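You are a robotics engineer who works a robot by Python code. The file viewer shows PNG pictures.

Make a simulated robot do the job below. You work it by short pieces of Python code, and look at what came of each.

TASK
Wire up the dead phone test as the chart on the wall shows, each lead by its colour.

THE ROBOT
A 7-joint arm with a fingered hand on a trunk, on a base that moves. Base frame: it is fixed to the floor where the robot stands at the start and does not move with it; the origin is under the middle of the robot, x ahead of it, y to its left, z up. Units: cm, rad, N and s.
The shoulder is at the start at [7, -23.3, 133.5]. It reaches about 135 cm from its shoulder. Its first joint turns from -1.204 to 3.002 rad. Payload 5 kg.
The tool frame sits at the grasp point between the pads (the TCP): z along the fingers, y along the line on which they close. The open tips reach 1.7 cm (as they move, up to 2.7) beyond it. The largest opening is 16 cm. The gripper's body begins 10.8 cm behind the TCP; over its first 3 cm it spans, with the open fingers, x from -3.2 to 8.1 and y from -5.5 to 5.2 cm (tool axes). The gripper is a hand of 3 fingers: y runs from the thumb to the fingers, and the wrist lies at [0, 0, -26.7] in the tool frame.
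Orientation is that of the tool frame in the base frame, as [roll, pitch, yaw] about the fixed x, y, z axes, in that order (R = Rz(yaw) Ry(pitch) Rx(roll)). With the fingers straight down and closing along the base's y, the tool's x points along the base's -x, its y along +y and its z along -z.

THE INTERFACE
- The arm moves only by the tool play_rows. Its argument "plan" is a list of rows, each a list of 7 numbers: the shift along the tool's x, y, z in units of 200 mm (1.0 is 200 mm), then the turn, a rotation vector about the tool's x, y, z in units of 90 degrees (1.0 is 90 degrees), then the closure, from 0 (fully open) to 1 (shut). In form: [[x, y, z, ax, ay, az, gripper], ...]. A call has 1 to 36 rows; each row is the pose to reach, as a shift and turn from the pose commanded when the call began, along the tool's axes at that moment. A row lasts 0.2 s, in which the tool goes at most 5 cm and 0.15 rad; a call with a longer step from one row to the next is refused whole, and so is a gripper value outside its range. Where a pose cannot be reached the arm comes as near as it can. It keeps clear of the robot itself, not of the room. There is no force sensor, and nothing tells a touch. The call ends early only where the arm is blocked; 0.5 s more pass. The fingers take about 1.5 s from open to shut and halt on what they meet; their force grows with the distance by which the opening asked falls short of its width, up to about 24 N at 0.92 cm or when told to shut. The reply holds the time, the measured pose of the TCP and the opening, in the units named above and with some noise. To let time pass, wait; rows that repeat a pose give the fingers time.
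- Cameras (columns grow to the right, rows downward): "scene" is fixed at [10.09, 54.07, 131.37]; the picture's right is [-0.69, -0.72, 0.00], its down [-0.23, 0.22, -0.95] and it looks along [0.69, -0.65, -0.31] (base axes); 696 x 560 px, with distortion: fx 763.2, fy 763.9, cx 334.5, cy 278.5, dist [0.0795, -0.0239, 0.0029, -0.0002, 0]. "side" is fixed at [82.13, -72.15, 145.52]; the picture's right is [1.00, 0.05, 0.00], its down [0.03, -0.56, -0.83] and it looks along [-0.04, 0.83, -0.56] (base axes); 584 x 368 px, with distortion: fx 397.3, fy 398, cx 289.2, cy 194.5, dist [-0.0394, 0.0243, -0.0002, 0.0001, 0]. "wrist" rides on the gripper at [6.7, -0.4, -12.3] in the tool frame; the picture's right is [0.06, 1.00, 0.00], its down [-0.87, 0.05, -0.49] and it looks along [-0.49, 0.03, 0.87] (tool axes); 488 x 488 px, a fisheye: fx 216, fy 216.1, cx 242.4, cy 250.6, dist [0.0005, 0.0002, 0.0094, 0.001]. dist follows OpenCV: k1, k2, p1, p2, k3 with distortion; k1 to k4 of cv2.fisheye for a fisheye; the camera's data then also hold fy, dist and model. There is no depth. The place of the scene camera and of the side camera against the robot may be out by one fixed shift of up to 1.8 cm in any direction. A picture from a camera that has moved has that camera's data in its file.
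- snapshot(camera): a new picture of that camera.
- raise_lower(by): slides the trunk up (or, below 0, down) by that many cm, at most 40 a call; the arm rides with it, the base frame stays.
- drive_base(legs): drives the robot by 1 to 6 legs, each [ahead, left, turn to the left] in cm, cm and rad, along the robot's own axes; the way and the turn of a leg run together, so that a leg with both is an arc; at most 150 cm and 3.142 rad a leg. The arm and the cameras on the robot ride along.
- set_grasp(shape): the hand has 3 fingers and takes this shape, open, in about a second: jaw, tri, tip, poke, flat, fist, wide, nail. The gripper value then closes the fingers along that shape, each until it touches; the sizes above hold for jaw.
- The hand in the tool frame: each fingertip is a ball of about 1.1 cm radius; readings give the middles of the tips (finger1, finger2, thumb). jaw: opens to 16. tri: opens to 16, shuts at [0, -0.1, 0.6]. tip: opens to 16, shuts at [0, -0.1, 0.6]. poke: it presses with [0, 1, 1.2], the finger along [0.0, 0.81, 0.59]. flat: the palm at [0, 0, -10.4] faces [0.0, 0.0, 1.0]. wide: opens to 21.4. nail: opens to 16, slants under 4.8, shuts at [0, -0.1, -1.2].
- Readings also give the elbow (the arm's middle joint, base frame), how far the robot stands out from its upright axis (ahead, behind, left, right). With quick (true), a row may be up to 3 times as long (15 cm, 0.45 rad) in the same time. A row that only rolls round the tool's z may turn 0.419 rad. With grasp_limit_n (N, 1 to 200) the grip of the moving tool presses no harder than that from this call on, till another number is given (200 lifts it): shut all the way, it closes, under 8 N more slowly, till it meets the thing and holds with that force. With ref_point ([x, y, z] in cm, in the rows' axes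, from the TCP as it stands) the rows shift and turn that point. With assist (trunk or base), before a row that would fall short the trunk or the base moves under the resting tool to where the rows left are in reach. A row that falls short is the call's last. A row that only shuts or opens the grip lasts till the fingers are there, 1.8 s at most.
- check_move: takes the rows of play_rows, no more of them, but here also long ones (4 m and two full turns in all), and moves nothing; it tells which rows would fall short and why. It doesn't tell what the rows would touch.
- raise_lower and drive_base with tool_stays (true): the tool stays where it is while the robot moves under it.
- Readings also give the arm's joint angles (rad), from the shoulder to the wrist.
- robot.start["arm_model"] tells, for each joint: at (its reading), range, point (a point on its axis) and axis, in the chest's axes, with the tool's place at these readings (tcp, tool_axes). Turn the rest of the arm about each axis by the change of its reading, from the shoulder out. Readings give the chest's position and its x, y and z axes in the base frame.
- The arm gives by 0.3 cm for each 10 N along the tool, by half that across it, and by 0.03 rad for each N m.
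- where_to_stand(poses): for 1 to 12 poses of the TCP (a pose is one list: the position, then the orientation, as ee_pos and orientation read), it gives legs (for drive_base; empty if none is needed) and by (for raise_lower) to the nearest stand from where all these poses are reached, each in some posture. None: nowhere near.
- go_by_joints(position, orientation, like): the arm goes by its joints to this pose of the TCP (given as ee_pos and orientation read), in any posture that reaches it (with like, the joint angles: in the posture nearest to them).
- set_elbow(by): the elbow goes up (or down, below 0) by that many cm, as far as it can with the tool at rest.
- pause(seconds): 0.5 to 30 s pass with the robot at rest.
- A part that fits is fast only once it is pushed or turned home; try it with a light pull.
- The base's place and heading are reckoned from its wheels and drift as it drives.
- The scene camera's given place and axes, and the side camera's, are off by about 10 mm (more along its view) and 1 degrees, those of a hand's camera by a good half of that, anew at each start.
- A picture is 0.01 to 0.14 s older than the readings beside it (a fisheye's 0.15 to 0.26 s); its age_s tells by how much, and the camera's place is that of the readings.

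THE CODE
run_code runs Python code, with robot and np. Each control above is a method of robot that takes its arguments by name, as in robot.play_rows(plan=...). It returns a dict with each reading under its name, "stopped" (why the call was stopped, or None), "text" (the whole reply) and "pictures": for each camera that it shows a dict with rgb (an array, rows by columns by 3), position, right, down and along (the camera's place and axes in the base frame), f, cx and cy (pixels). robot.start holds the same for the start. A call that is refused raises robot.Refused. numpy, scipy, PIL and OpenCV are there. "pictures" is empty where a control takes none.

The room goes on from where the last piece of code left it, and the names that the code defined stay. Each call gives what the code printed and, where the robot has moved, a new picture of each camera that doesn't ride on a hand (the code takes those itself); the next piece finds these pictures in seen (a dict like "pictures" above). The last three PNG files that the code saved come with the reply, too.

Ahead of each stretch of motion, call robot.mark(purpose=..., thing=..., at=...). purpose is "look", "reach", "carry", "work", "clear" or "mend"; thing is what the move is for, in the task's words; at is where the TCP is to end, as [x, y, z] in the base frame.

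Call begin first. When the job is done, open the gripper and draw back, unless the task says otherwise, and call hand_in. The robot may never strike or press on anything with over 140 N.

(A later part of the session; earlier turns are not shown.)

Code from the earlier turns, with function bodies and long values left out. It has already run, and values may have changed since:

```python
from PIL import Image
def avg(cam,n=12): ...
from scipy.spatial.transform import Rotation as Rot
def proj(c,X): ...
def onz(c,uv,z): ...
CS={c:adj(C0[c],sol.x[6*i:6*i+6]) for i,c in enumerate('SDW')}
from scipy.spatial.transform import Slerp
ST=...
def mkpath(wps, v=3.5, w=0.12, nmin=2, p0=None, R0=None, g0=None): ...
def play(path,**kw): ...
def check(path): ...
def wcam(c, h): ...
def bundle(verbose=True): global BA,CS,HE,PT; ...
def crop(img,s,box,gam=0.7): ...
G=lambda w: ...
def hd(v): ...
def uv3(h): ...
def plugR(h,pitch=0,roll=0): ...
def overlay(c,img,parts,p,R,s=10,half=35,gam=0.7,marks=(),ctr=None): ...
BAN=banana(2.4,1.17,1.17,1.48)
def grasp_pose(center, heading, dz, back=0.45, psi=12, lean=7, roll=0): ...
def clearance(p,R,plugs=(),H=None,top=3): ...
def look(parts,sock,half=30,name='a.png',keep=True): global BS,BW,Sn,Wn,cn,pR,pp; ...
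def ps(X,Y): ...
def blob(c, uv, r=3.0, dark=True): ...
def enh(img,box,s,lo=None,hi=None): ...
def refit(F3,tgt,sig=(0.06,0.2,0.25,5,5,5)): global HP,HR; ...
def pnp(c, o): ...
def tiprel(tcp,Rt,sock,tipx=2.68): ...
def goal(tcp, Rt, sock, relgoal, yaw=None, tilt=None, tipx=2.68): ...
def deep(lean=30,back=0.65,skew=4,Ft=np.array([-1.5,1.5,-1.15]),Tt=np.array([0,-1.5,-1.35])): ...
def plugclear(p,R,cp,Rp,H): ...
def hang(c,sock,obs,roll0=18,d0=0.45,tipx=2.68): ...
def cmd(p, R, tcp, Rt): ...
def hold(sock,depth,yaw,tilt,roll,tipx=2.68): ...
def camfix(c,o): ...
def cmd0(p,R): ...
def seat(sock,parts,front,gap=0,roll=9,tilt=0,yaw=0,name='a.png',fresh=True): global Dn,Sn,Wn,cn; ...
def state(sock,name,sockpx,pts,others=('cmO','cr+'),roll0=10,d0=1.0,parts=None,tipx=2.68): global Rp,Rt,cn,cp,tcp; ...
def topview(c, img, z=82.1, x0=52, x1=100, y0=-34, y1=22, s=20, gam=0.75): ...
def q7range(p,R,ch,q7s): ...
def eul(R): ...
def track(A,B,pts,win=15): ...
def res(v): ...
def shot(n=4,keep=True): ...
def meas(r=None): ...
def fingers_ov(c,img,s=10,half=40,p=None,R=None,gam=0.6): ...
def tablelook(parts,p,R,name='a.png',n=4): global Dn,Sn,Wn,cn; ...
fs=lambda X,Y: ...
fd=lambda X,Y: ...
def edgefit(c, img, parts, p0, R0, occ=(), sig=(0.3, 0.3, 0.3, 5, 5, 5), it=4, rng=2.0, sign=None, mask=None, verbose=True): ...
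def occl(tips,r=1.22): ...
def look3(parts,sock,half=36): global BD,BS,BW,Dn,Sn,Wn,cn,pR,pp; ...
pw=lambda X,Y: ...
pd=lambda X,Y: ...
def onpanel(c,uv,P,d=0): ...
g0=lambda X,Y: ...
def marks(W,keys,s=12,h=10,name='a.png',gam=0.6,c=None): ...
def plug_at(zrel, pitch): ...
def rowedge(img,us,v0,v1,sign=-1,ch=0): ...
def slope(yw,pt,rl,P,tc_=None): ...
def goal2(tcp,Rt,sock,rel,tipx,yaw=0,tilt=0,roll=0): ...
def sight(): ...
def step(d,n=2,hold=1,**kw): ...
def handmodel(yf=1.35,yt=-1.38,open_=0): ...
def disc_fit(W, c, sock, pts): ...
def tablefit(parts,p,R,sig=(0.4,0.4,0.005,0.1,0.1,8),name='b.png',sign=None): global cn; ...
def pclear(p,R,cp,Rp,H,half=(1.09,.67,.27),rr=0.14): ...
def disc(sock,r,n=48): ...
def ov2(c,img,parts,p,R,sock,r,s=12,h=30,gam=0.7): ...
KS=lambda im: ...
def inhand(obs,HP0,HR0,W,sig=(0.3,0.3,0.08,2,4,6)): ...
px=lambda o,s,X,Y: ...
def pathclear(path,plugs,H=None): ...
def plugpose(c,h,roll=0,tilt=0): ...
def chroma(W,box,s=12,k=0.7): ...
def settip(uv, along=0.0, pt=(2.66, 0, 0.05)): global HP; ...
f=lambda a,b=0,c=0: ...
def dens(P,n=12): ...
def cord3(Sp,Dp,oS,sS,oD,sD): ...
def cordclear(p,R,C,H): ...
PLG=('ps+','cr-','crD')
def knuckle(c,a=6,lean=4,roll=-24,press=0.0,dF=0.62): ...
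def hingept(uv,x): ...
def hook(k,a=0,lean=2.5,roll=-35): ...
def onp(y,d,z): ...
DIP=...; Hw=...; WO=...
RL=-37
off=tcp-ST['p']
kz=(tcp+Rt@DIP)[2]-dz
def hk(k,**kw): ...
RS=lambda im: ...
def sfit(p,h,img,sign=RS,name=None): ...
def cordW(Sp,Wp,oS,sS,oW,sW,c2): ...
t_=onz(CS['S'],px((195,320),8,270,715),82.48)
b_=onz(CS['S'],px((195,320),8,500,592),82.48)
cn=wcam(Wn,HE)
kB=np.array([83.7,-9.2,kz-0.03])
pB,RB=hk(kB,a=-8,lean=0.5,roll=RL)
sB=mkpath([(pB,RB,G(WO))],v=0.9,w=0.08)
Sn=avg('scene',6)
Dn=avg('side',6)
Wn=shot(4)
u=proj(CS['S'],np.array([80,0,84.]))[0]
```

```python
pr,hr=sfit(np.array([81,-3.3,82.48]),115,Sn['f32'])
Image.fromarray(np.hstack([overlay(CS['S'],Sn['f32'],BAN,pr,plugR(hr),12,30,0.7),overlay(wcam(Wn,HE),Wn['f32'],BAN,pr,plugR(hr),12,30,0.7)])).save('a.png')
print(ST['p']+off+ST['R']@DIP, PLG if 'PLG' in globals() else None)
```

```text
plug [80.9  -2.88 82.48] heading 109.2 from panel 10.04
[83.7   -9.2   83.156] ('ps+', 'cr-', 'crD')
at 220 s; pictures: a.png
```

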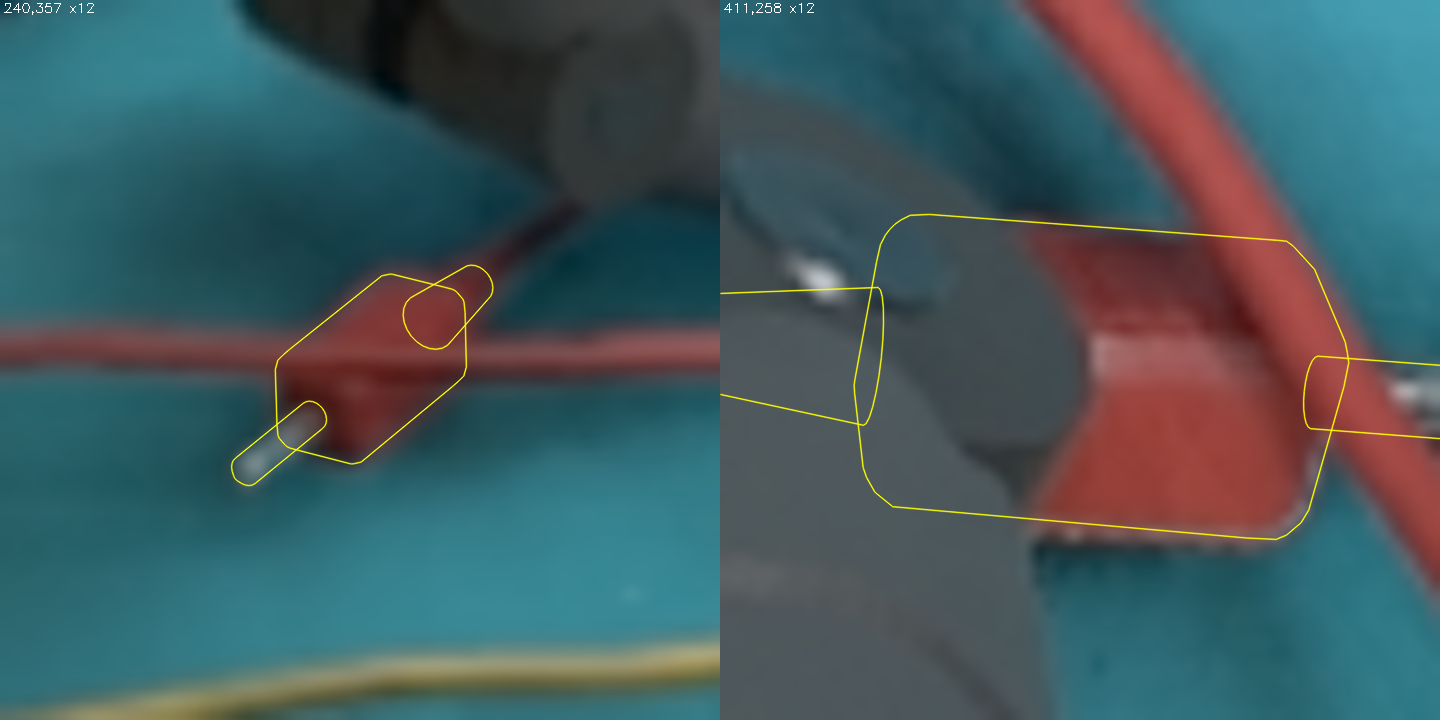

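```python
oS=(117,286); cn=wcam(Wn,HE)
Sp=[(600,602),(700,604),(800,597),(900,603),(1000,606),(1100,603),(1200,612),(1280,598),(1340,565)]
Wp=[(1445,950),(1400,880),(1350,805),(1290,745),(1240,675),(1200,600),(1160,545),(1100,505),(1030,487),(970,480),(900,495)]
C=cordW(Sp,Wp,oS,6,(0,0),3,cn)
C2=np.vstack([[[85.6,9.2,86.35],[83.3,7,85.7],[81.3,2,84]],C[3:]])
for dx,dy,h in [(1.2,-3.3,109),(1.6,-3.6,113),(2,-3.5,116),(1.5,-4.5,110),(2,-4.5,114)]:
    c=pr+[dx,dy,0]
    for psi in (12,0):
        p,R=grasp_pose(c,h,-0.13,0.42,psi,0,2.5); H=handmodel(open_=0.4)
        print(dx,dy,h,psi,cordclear(p,R,C2,{k:H[k] for k in('Fdist','Bdist')}),cordclear(p,R,C2,H),[x for x in clearance(p,R,plugs=('ps+','cr-','crD'),H=H,top=12) if x[2]!='table'][:2])
```

```text
[83.3  2.3 82.4] 3.59; [82.2  1.2 82.9] 1.97; [81.1  0.  83.6] 0.5; [80.2 -1.7 83.4] 0.02; [79.3 -3.7 82.9] 0.01; [78.4 -5.8 82.5] 0.04; [77.1 -7.5 82.2] 0.01; [76.2 -9.1 82.2] 0.03; [ 76.2 -10.9  82.4] 0.02; 
1.2 -3.3 109 12 [(0.62, 'Fdist'), (2.53, 'Bdist')] [(0.21, 'Fmid'), (0.62, 'Fdist')] [(0.79, 'Tprox', 'cm'), (1.34, 'Tmid', 'cm')]
1.2 -3.3 109 0 [(0.13, 'Fdist'), (1.81, 'Bdist')] [(-0.0, 'Fmid'), (0.13, 'Fdist')] [(0.77, 'Tprox', 'cr'), (1.03, 'Tprox', 'cm')]
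1.6 -3.6 113 12 [(1.23, 'Fdist'), (3.23, 'Bdist')] [(0.83, 'Fmid'), (1.23, 'Fdist')] [(0.5, 'Tprox', 'cm'), (1.11, 'Tmid', 'cm')]
1.6 -3.6 113 0 [(0.61, 'Fdist'), (2.43, 'Bdist')] [(0.22, 'Fmid'), (0.61, 'Fdist')] [(0.42, 'Tprox', 'cr'), (0.72, 'Tprox', 'cm')]
2 -3.5 116 12 [(1.6, 'Fdist'), (3.85, 'Bdist')] [(1.23, 'Fmid'), (1.6, 'Fdist')] [(0.16, 'Tprox', 'cm'), (0.8, 'Tmid', 'cm')]
2 -3.5 116 0 [(0.91, 'Fdist'), (3.02, 'Bdist')] [(0.49, 'Fmid'), (0.91, 'Fdist')] [(0.31, 'Tprox', 'cm'), (0.4, 'Tmid', 'cm')]
1.5 -4.5 110 12 [(1.34, 'Fdist'), (3.01, 'Bdist')] [(0.93, 'Fmid'), (1.34, 'Fdist')] [(0.84, 'Tprox', 'cm'), (0.9, 'Tprox', 'cr')]
1.5 -4.5 110 0 [(0.88, 'Fdist'), (2.16, 'Bdist')] [(0.46, 'Fmid'), (0.88, 'Fdist')] [(0.63, 'Tprox', 'cr'), (0.99, 'Tmid', 'cr')]
2 -4.5 114 12 [(1.94, 'Fdist'), (3.81, 'Bdist')] [(1.52, 'Fmid'), (1.94, 'Fdist')] [(0.26, 'Tprox', 'cm'), (0.88, 'Tmid', 'cm')]
2 -4.5 114 0 [(1.38, 'Fdist'), (2.92, 'Bdist')] [(0.97, 'Fmid'), (1.38, 'Fdist')] [(0.09, 'Tprox', 'cr'), (0.56, 'Tprox', 'cm')]
at 220 s; pictures: none, as the robot has not moved
```

```python
k0=ST['p']+off+ST['R']@DIP
k1_=k0+[1.3,-4.2,0]
p1=ST['p']+[1.3,-4.2,0]
H=handmodel(open_=2.1)
print([x for x in clearance(p1+off,ST['R'],plugs=('ps+','cr-','crD','rdP'),H=H,top=14) if x[2]!='table'][:3])
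robot.mark(purpose='work',thing='red lead, draw its free plug out from under the other strand',at=[float(x) for x in p1])
path=mkpath([(p1,ST['R'],ST['g'])],v=0.8); r=play(path)
Sn=avg('scene',6); Wn=shot(4)
Image.fromarray(crop(Sn['f32'],6,(117,286,407,466))).save('a.png')
Image.fromarray(crop(Wn['f32'],3,(0,0,488,488))).save('c.png')
```

```text
[(1.89, 'Fprox', 'relief cr-'), (2.12, 'Fmid', 'relief cr-'), (2.88, 'Fdist', 'relief crD')]
stopped None | t 221.7 | pos [ 83.53 -18.97  85.24] err [ 0.044 -0.117  0.315] roterr deg [ 0.073 -0.23   0.115] | open 4.73
  tips [[1.49, 3.36, -1.13], [-1.47, 3.36, -1.24], [0.08, -3.58, -1.28]] q [1.724, 0.471, -2.393, 1.229, -1.33, -0.113, 0.757] elbow [50.97, -13.09, 138.97]
at 222 s; pictures: scene, side, a.png, c.png
```

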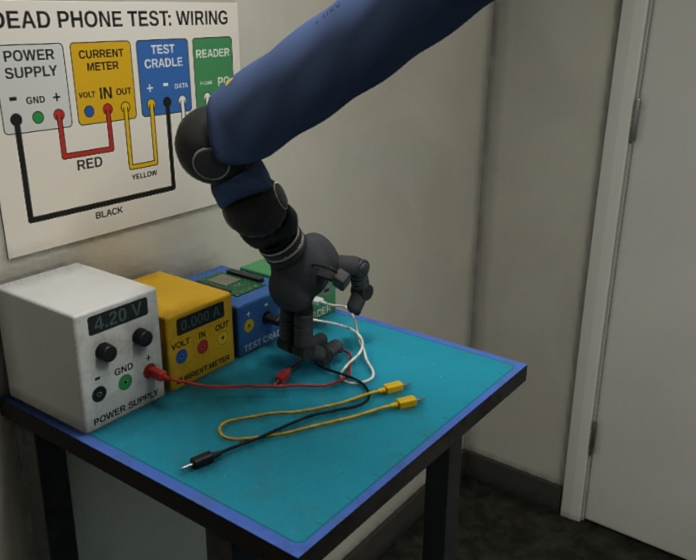

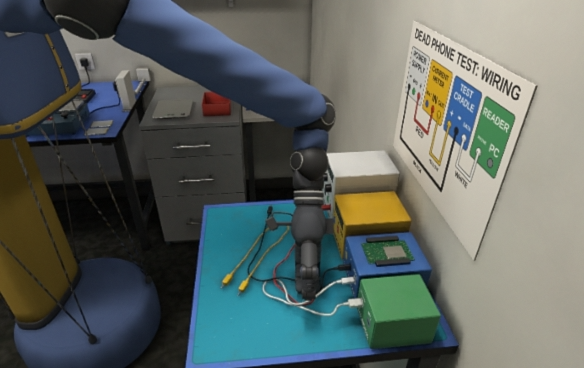

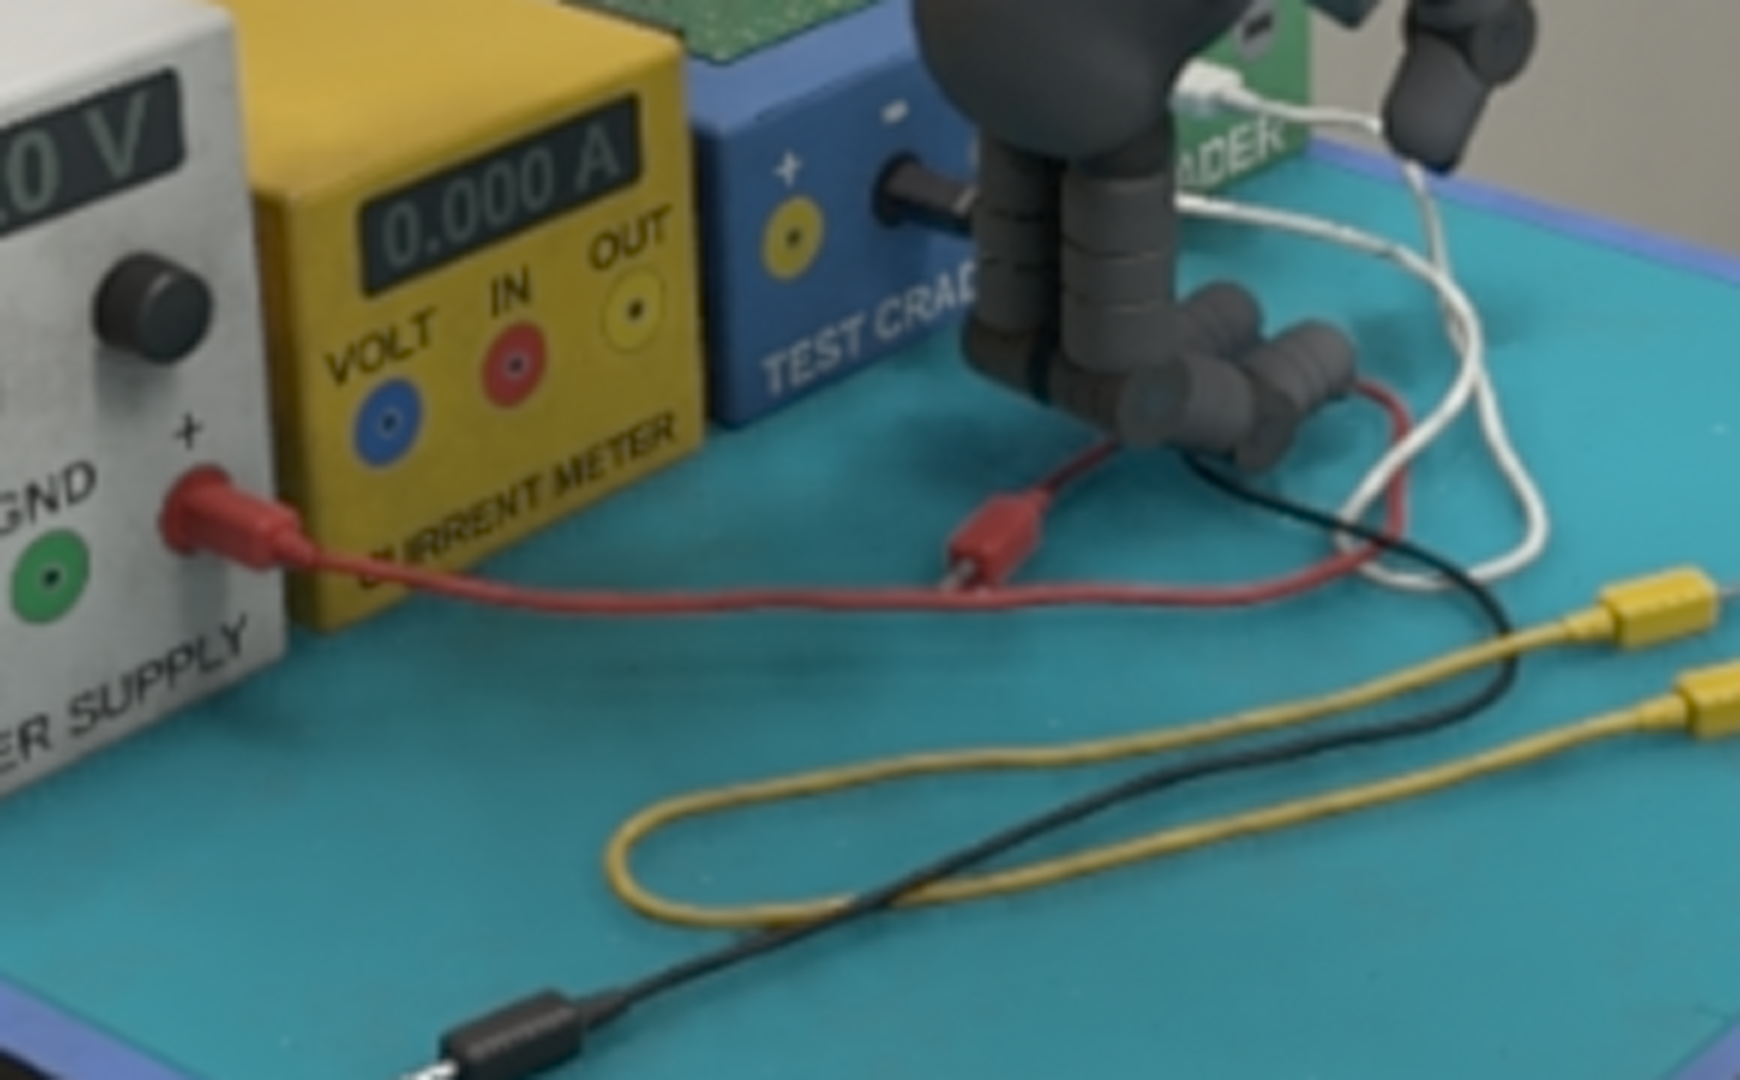

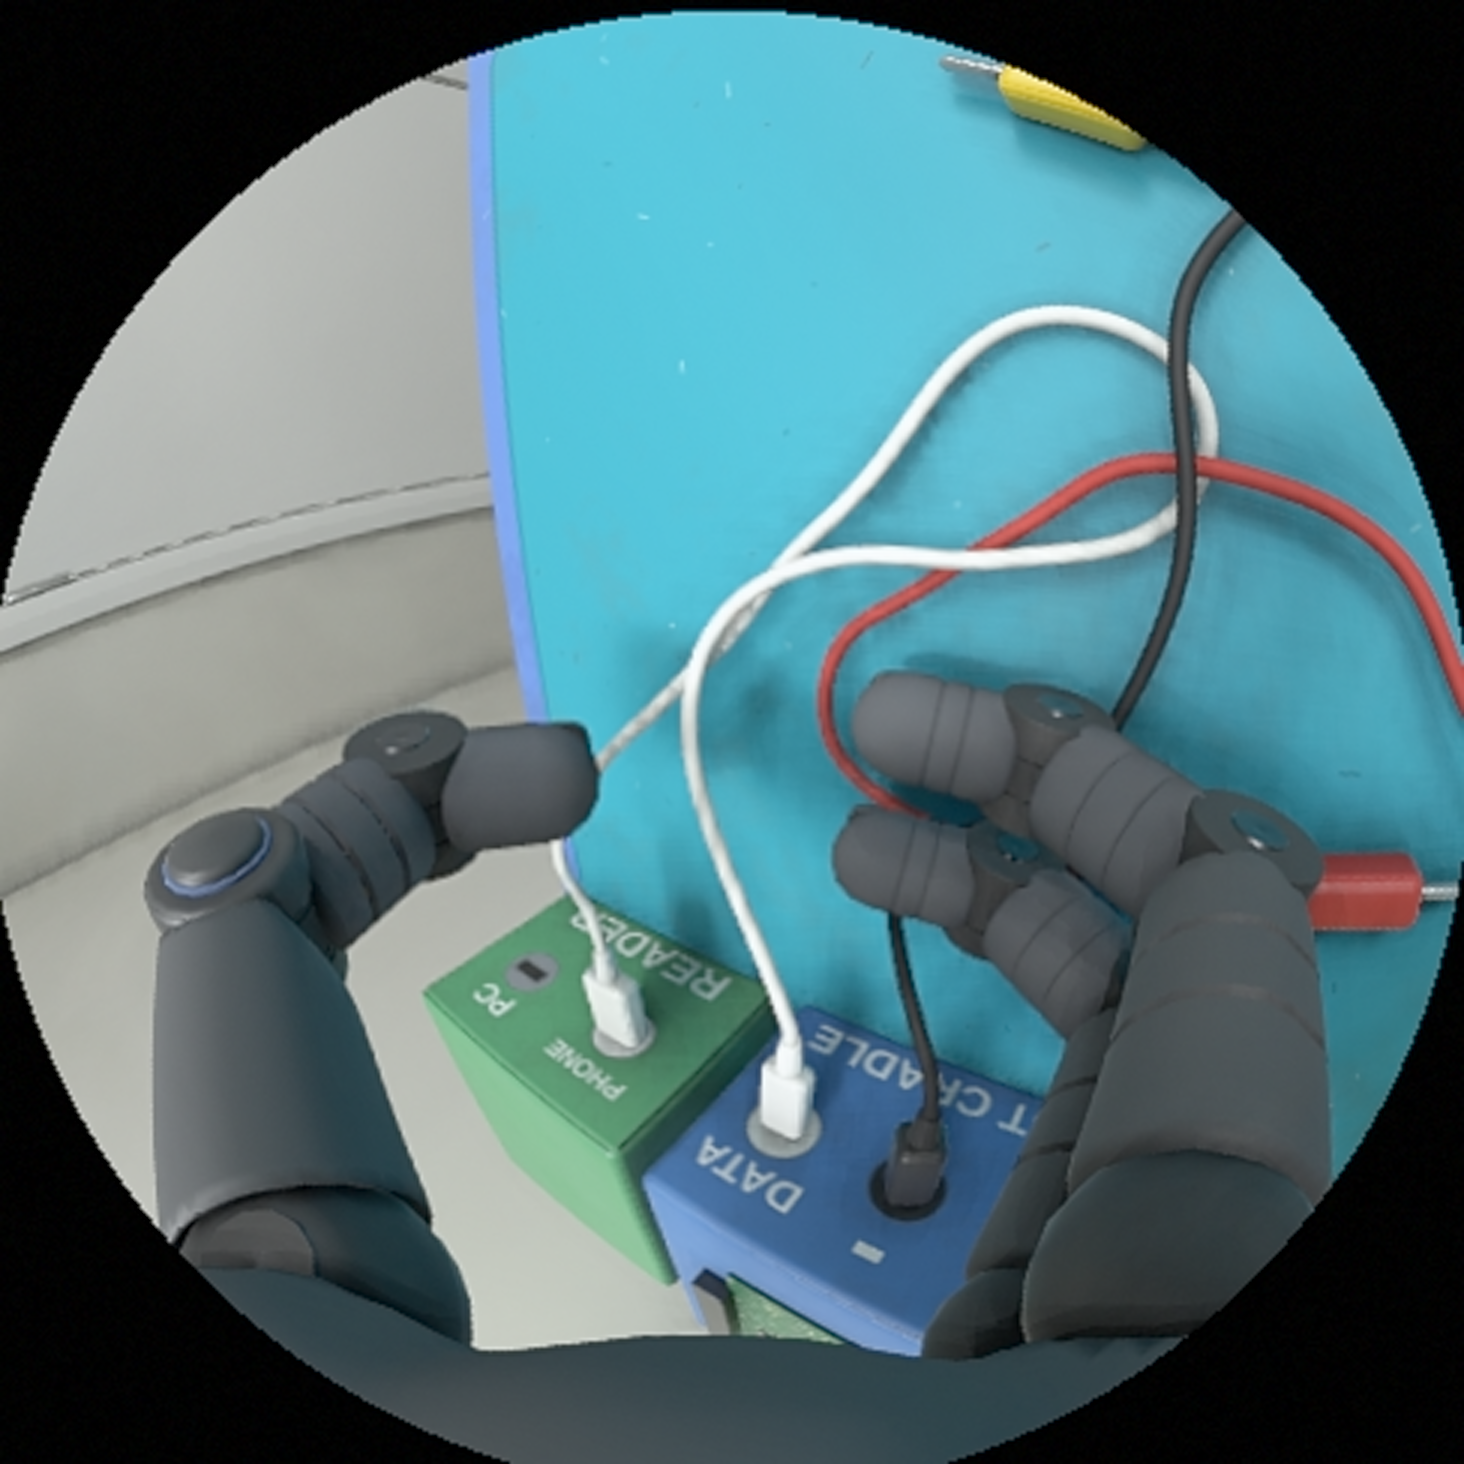

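```python
pr,hr=sfit(onz(CS['S'],px(oS,6,995,538),82.48),112,Sn['f32'])
cn=wcam(Wn,HE)
Image.fromarray(np.hstack([overlay(CS['S'],Sn['f32'],BAN,pr,plugR(hr),12,30,0.7),overlay(cn,Wn['f32'],BAN,pr,plugR(hr),12,30,0.7)])).save('a.png')
C2=np.vstack([[[85.6,9.2,86.35],[83.3,7,85.7],[81.3,2,84]],[onz(CS['S'],px(oS,6,*q),z) for q,z in [((900,598),83.4),((1000,598),82.9),((1100,592),82.5),((1200,597),82.2),((1280,592),82.2),((1340,567),82.4)]]]); print(C2.round(1))
for psi in (20,12,0):
    p,R=grasp_pose(pr,hr,-0.13,0.42,psi,0,2.5); H=handmodel(open_=0.4)
    print(psi,cordclear(p,R,C2,{k:H[k] for k in('Fdist','Bdist')}),cordclear(p,R,C2,H),[x for x in clearance(p,R,plugs=('ps+','cr-','crD'),H=H,top=12) if x[2]!='table'][:2])
```

```text
plug [81.7  -5.19 82.48] heading 125.1 from panel 9.6
[[ 85.6   9.2  86.4]
 [ 83.3   7.   85.7]
 [ 81.3   2.   84. ]
 [ 80.3  -1.8  83.4]
 [ 79.5  -3.9  82.9]
 [ 78.8  -6.2  82.5]
 [ 77.5  -8.   82.2]
 [ 76.5  -9.4  82.2]
 [ 76.2 -10.9  82.4]]
20 [(0.27, 'Fdist'), (3.17, 'Bdist')] [(0.27, 'Fdist'), (0.3, 'Fmid')] [(2.03, 'Tprox', 'cm'), (2.79, 'Tmid', 'cm')]
12 [(0.0, 'Fdist'), (2.8, 'Bdist')] [(0.0, 'Fdist'), (0.11, 'Fmid')] [(1.52, 'Tprox', 'cm'), (2.25, 'Tmid', 'cm')]
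0 [(-0.36, 'Fdist'), (1.94, 'Bdist')] [(-0.36, 'Fdist'), (-0.01, 'Fmid')] [(1.03, 'Tprox', 'cm'), (1.64, 'Tmid', 'cm')]
at 222 s; pictures: a.png
```

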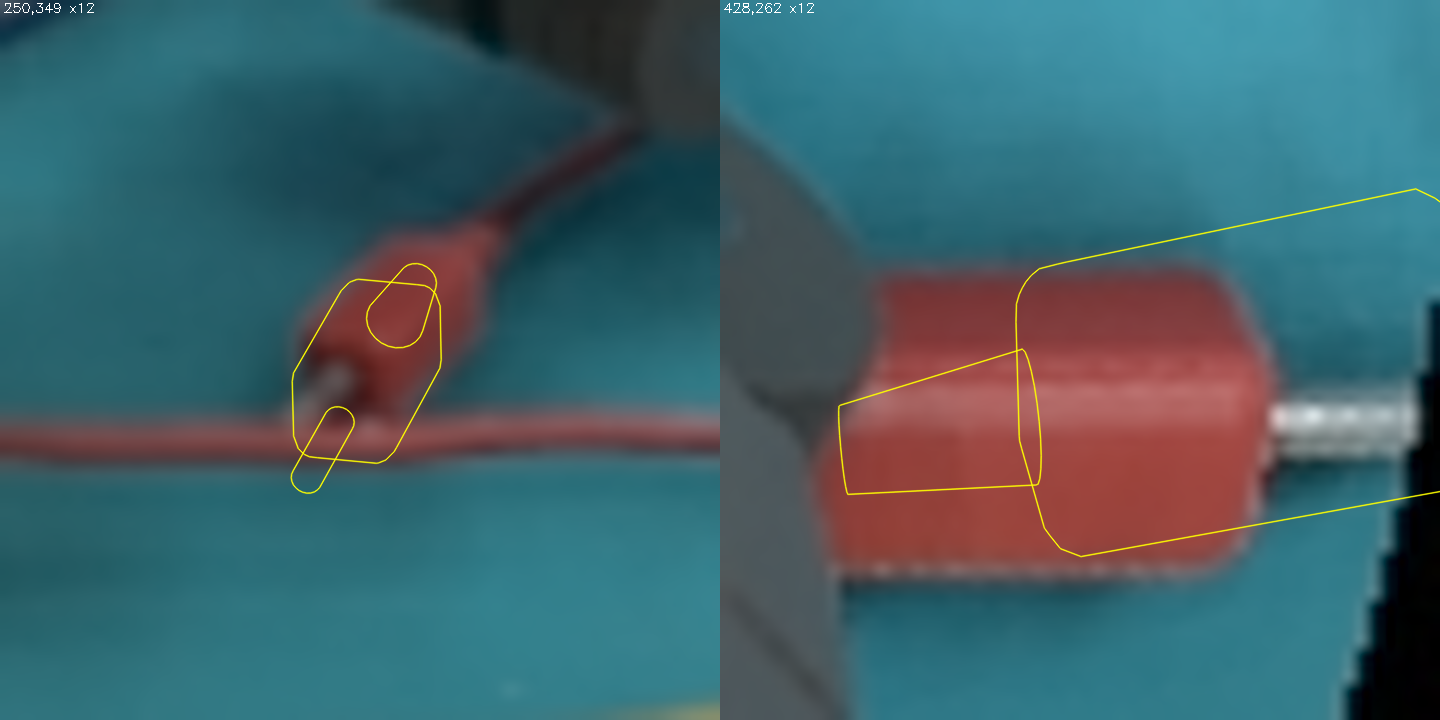

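```python
pr,Rr=tablefit(BAN,np.array([82.3,-6.6,82.48]),plugR(112),sig=(0.5,0.5,0.005,0.1,0.1,10)); hr=hd(Rr[:,0])
Image.fromarray(np.hstack([overlay(CS['S'],Sn['f32'],BAN,pr,plugR(hr),12,30,0.7),overlay(cn,Wn['f32'],BAN,pr,plugR(hr),12,30,0.7)])).save('a.png')
for psi in (20,12,0):
    p,R=grasp_pose(pr,hr,-0.13,0.42,psi,0,2.5); H=handmodel(open_=0.4)
    print(psi,cordclear(p,R,C2,{k:H[k] for k in('Fdist','Bdist')}),cordclear(p,R,C2,H),[x for x in clearance(p,R,plugs=('ps+','cr-','crD'),H=H,top=12) if x[2]!='table'][:2])
```

```text
edge fit change [ 0.42 -0.27 -0.    0.01  0.01  1.73] n 130 rms px 1.04 mean 0.12
edge fit change [-0.03  0.01  0.    0.    0.01 -0.36] n 121 rms px 0.70 mean -0.08
plug [82.399 -6.14  82.48 ] heading 113.4 offset [ 0.085 -0.4    0.328]
20 [(0.86, 'Fdist'), (3.56, 'Bdist')] [(0.51, 'Fmid'), (0.86, 'Fdist')] [(0.85, 'Tprox', 'cm'), (1.55, 'Tmid', 'cm')]
12 [(0.5, 'Fdist'), (2.96, 'Bdist')] [(0.13, 'Fmid'), (0.5, 'Fdist')] [(0.55, 'Tprox', 'cm'), (1.17, 'Tmid', 'cm')]
0 [(0.04, 'Fdist'), (2.05, 'Bdist')] [(0.04, 'Fdist'), (0.05, 'Fmid')] [(0.61, 'Tprox', 'cm'), (0.71, 'Tprox', 'cr')]
at 222 s; pictures: b.png, a.png
```

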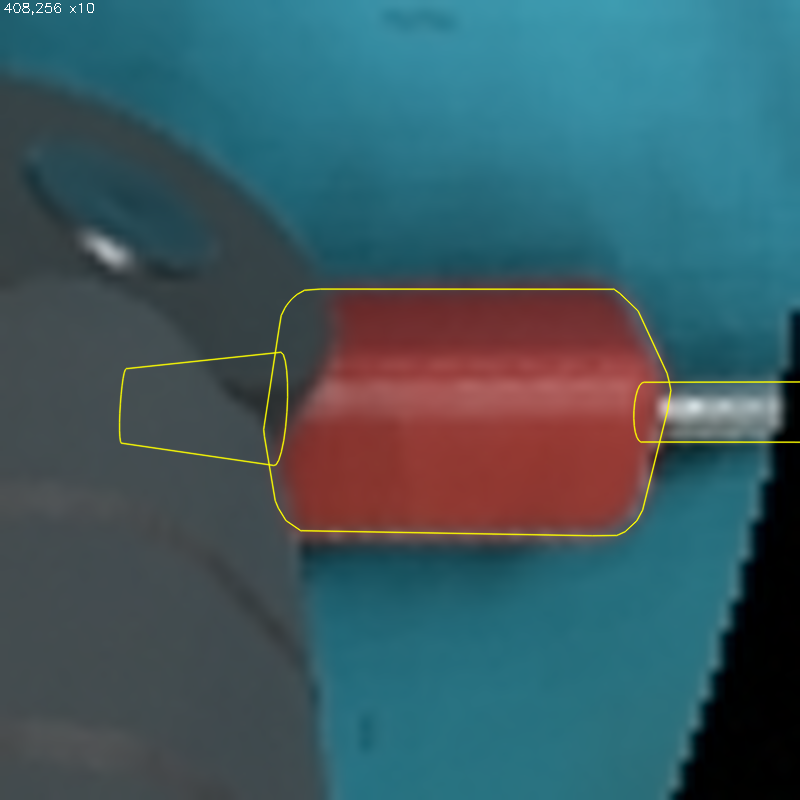

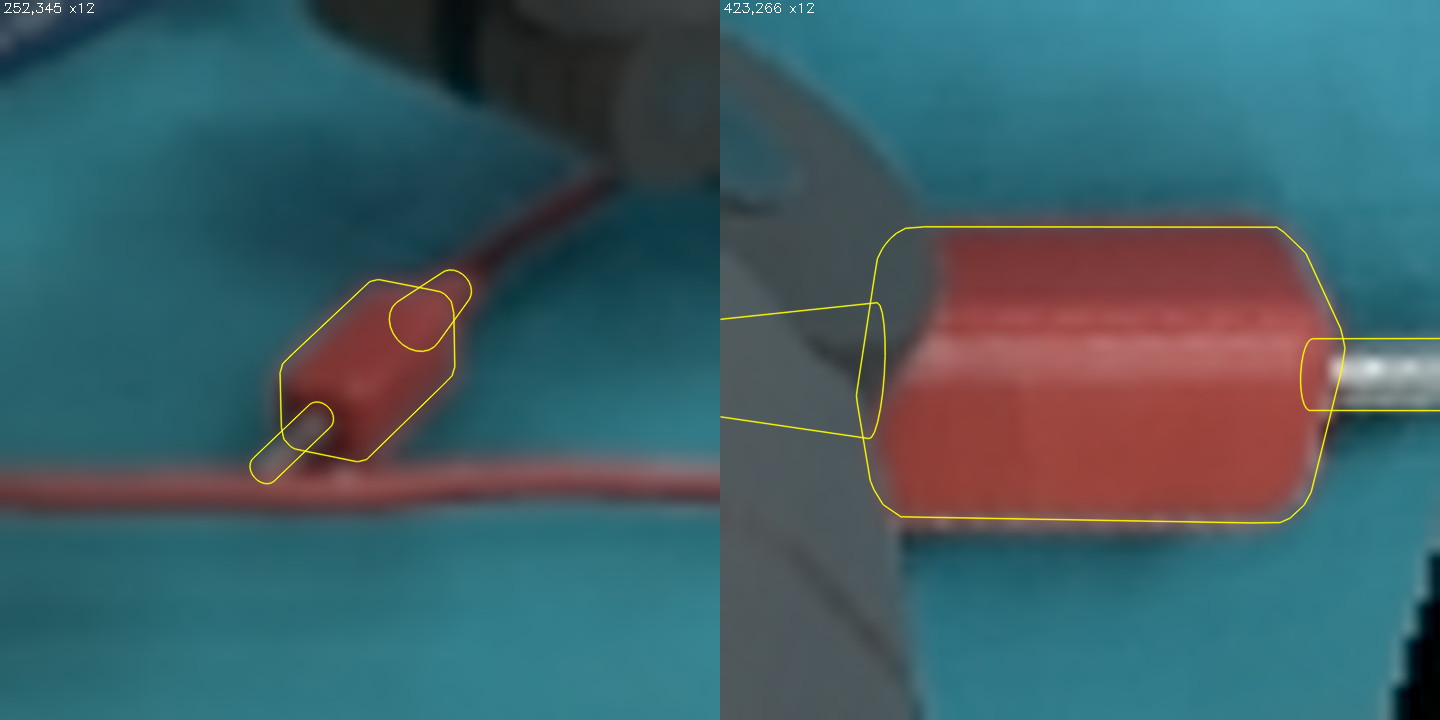

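```python
ph,Rh=grasp_pose(pr,hr,2.6,0.45,14,0,2)
print(ph, ST['p'])
sl=Slerp([0,1],Rot.from_matrix([ST['R'],Rh]))
w1=(ST['p']+[-0.3,0.2,2.5],ST['R'],G(4.0))
w2=(np.array([81.0,-14.0,90.0]),sl(0.35).as_matrix(),G(2.5))
w3=(np.array([81.6,-8.0,89.0]),sl(0.8).as_matrix(),G(1.6))
path=mkpath([w1,w2,w3,(ph,Rh,G(1.6))],v=2.5,w=0.125)
print(len(path)); pathclear(path,('ps+','cr-','crD','rdP'),H=handmodel(open_=1.2)); check(path)
```

```text
[82.994 -7.165 84.474] [ 83.486 -18.853  84.925]
23
0 [ 83.4 -18.8  85.8] [(1.92, 'Fprox', 'relief cr-')]
1 [ 83.2 -18.6  87.5] [(2.21, 'Fmid', 'relief cr-')]
2 [ 82.8 -18.2  88.2] [(3.22, 'Fmid', 'relief cr-')]
3 [ 82.4 -17.7  88.8] [(4.07, 'Fmid', 'relief cr-')]
4 [ 82.  -17.   89.2] [(4.92, 'Fdist', 'relief cr-')]
5 [ 81.6 -16.3  89.6] [(5.6, 'Fdist', 'relief cr-')]
6 [ 81.3 -15.5  89.8] [(6.24, 'Fdist', 'relief cr-')]
7 [ 81.1 -14.7  90. ] [(6.74, 'Fdist', 'relief cr-')]
8 [ 81. -14.  90.] [(6.56, 'Tmid', 'relief crD')]
9 [ 81.  -13.3  90. ] [(6.27, 'Tmid', 'relief crD')]
10 [ 81.  -12.6  90. ] [(5.81, 'Tmid', 'relief cr-')]
11 [ 81.1 -11.8  89.9] [(5.36, 'Tmid', 'relief cr-')]
12 [ 81.1 -11.   89.8] [(5.06, 'Tmid', 'relief cr-')]
13 [ 81.2 -10.3  89.7] [(4.99, 'Tdist', 'relief cr-')]
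14 [81.3 -9.6 89.6] [(4.94, 'Tmid', 'relief cr-')]
15 [81.4 -9.  89.4] [(4.17, 'Tprox', 'cm')]
16 [81.5 -8.4 89.2] [(3.52, 'Tprox', 'cm')]
17 [81.6 -8.1 89. ] [(3.16, 'Tprox', 'cm')]
18 [81.8 -7.8 88.6] [(2.62, 'Tprox', 'cm')]
19 [82.1 -7.5 87.6] [(1.51, 'Tprox', 'cm')]
20 [82.5 -7.3 86.3] [(0.78, 'Tprox', 'cm')]
21 [82.9 -7.2 85. ] [(0.4, 'Tprox', 'cm')]
22 [83.  -7.2 84.5] [(0.29, 'Tprox', 'cm')]
every row is in reach
fingertips at the last pose, as now bent (base frame): [[81.5, -10.7, 85.9], [79.6, -8.4, 86.0], [86.0, -5.4, 85.9]]
at 222 s; pictures: scene, side
```

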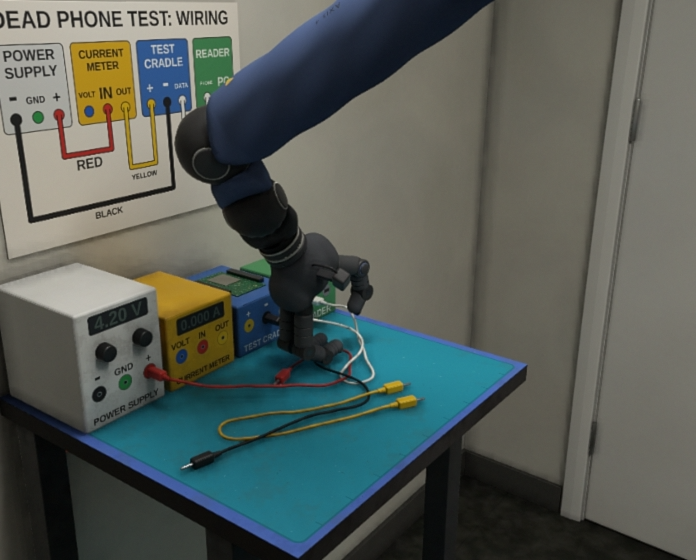

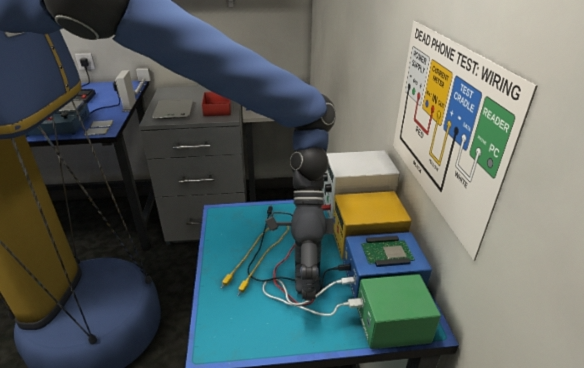

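```python
ph,Rh=grasp_pose(pr+[-0.3,0,0],hr,2.6,0.45,15,0,2)
sl=Slerp([0,1],Rot.from_matrix([ST['R'],Rh]))
w2=(np.array([81.0,-14.0,89.0]),sl(0.35).as_matrix(),G(2.5))
w3=(np.array([81.6,-8.3,88.0]),sl(0.8).as_matrix(),G(1.6))
path=mkpath([w1,w2,w3,(ph,Rh,G(1.6))],v=2.5,w=0.125)
robot.mark(purpose='reach',thing='red lead, free plug',at=[float(x) for x in ph])
r=play(path)
tablelook(BAN,pr,plugR(hr))
Image.fromarray(crop(Wn['f32'],3,(0,0,488,488))).save('c.png')
```

```text
stopped None | t 226.6 | pos [82.67 -7.32 84.63] err [-0.035 -0.163  0.156] roterr deg [ 0.057  0.109 -0.156] | open 1.61
  tips [[1.52, 1.85, -1.14], [-1.45, 1.86, -1.09], [0.0, -2.01, -1.27]] q [1.716, 0.644, -2.178, 1.279, -1.133, 0.258, -1.587] elbow [46.6, -21.07, 138.97]
tcp [82.647 -7.36  84.751] tips (B,F,T) in plug frame [array([-3.16,  1.61,  3.46]), array([-0.29,  2.38,  3.44]), array([-0.7 , -1.73,  3.47])]
at 227 s; pictures: scene, side, a.png, c.png
```

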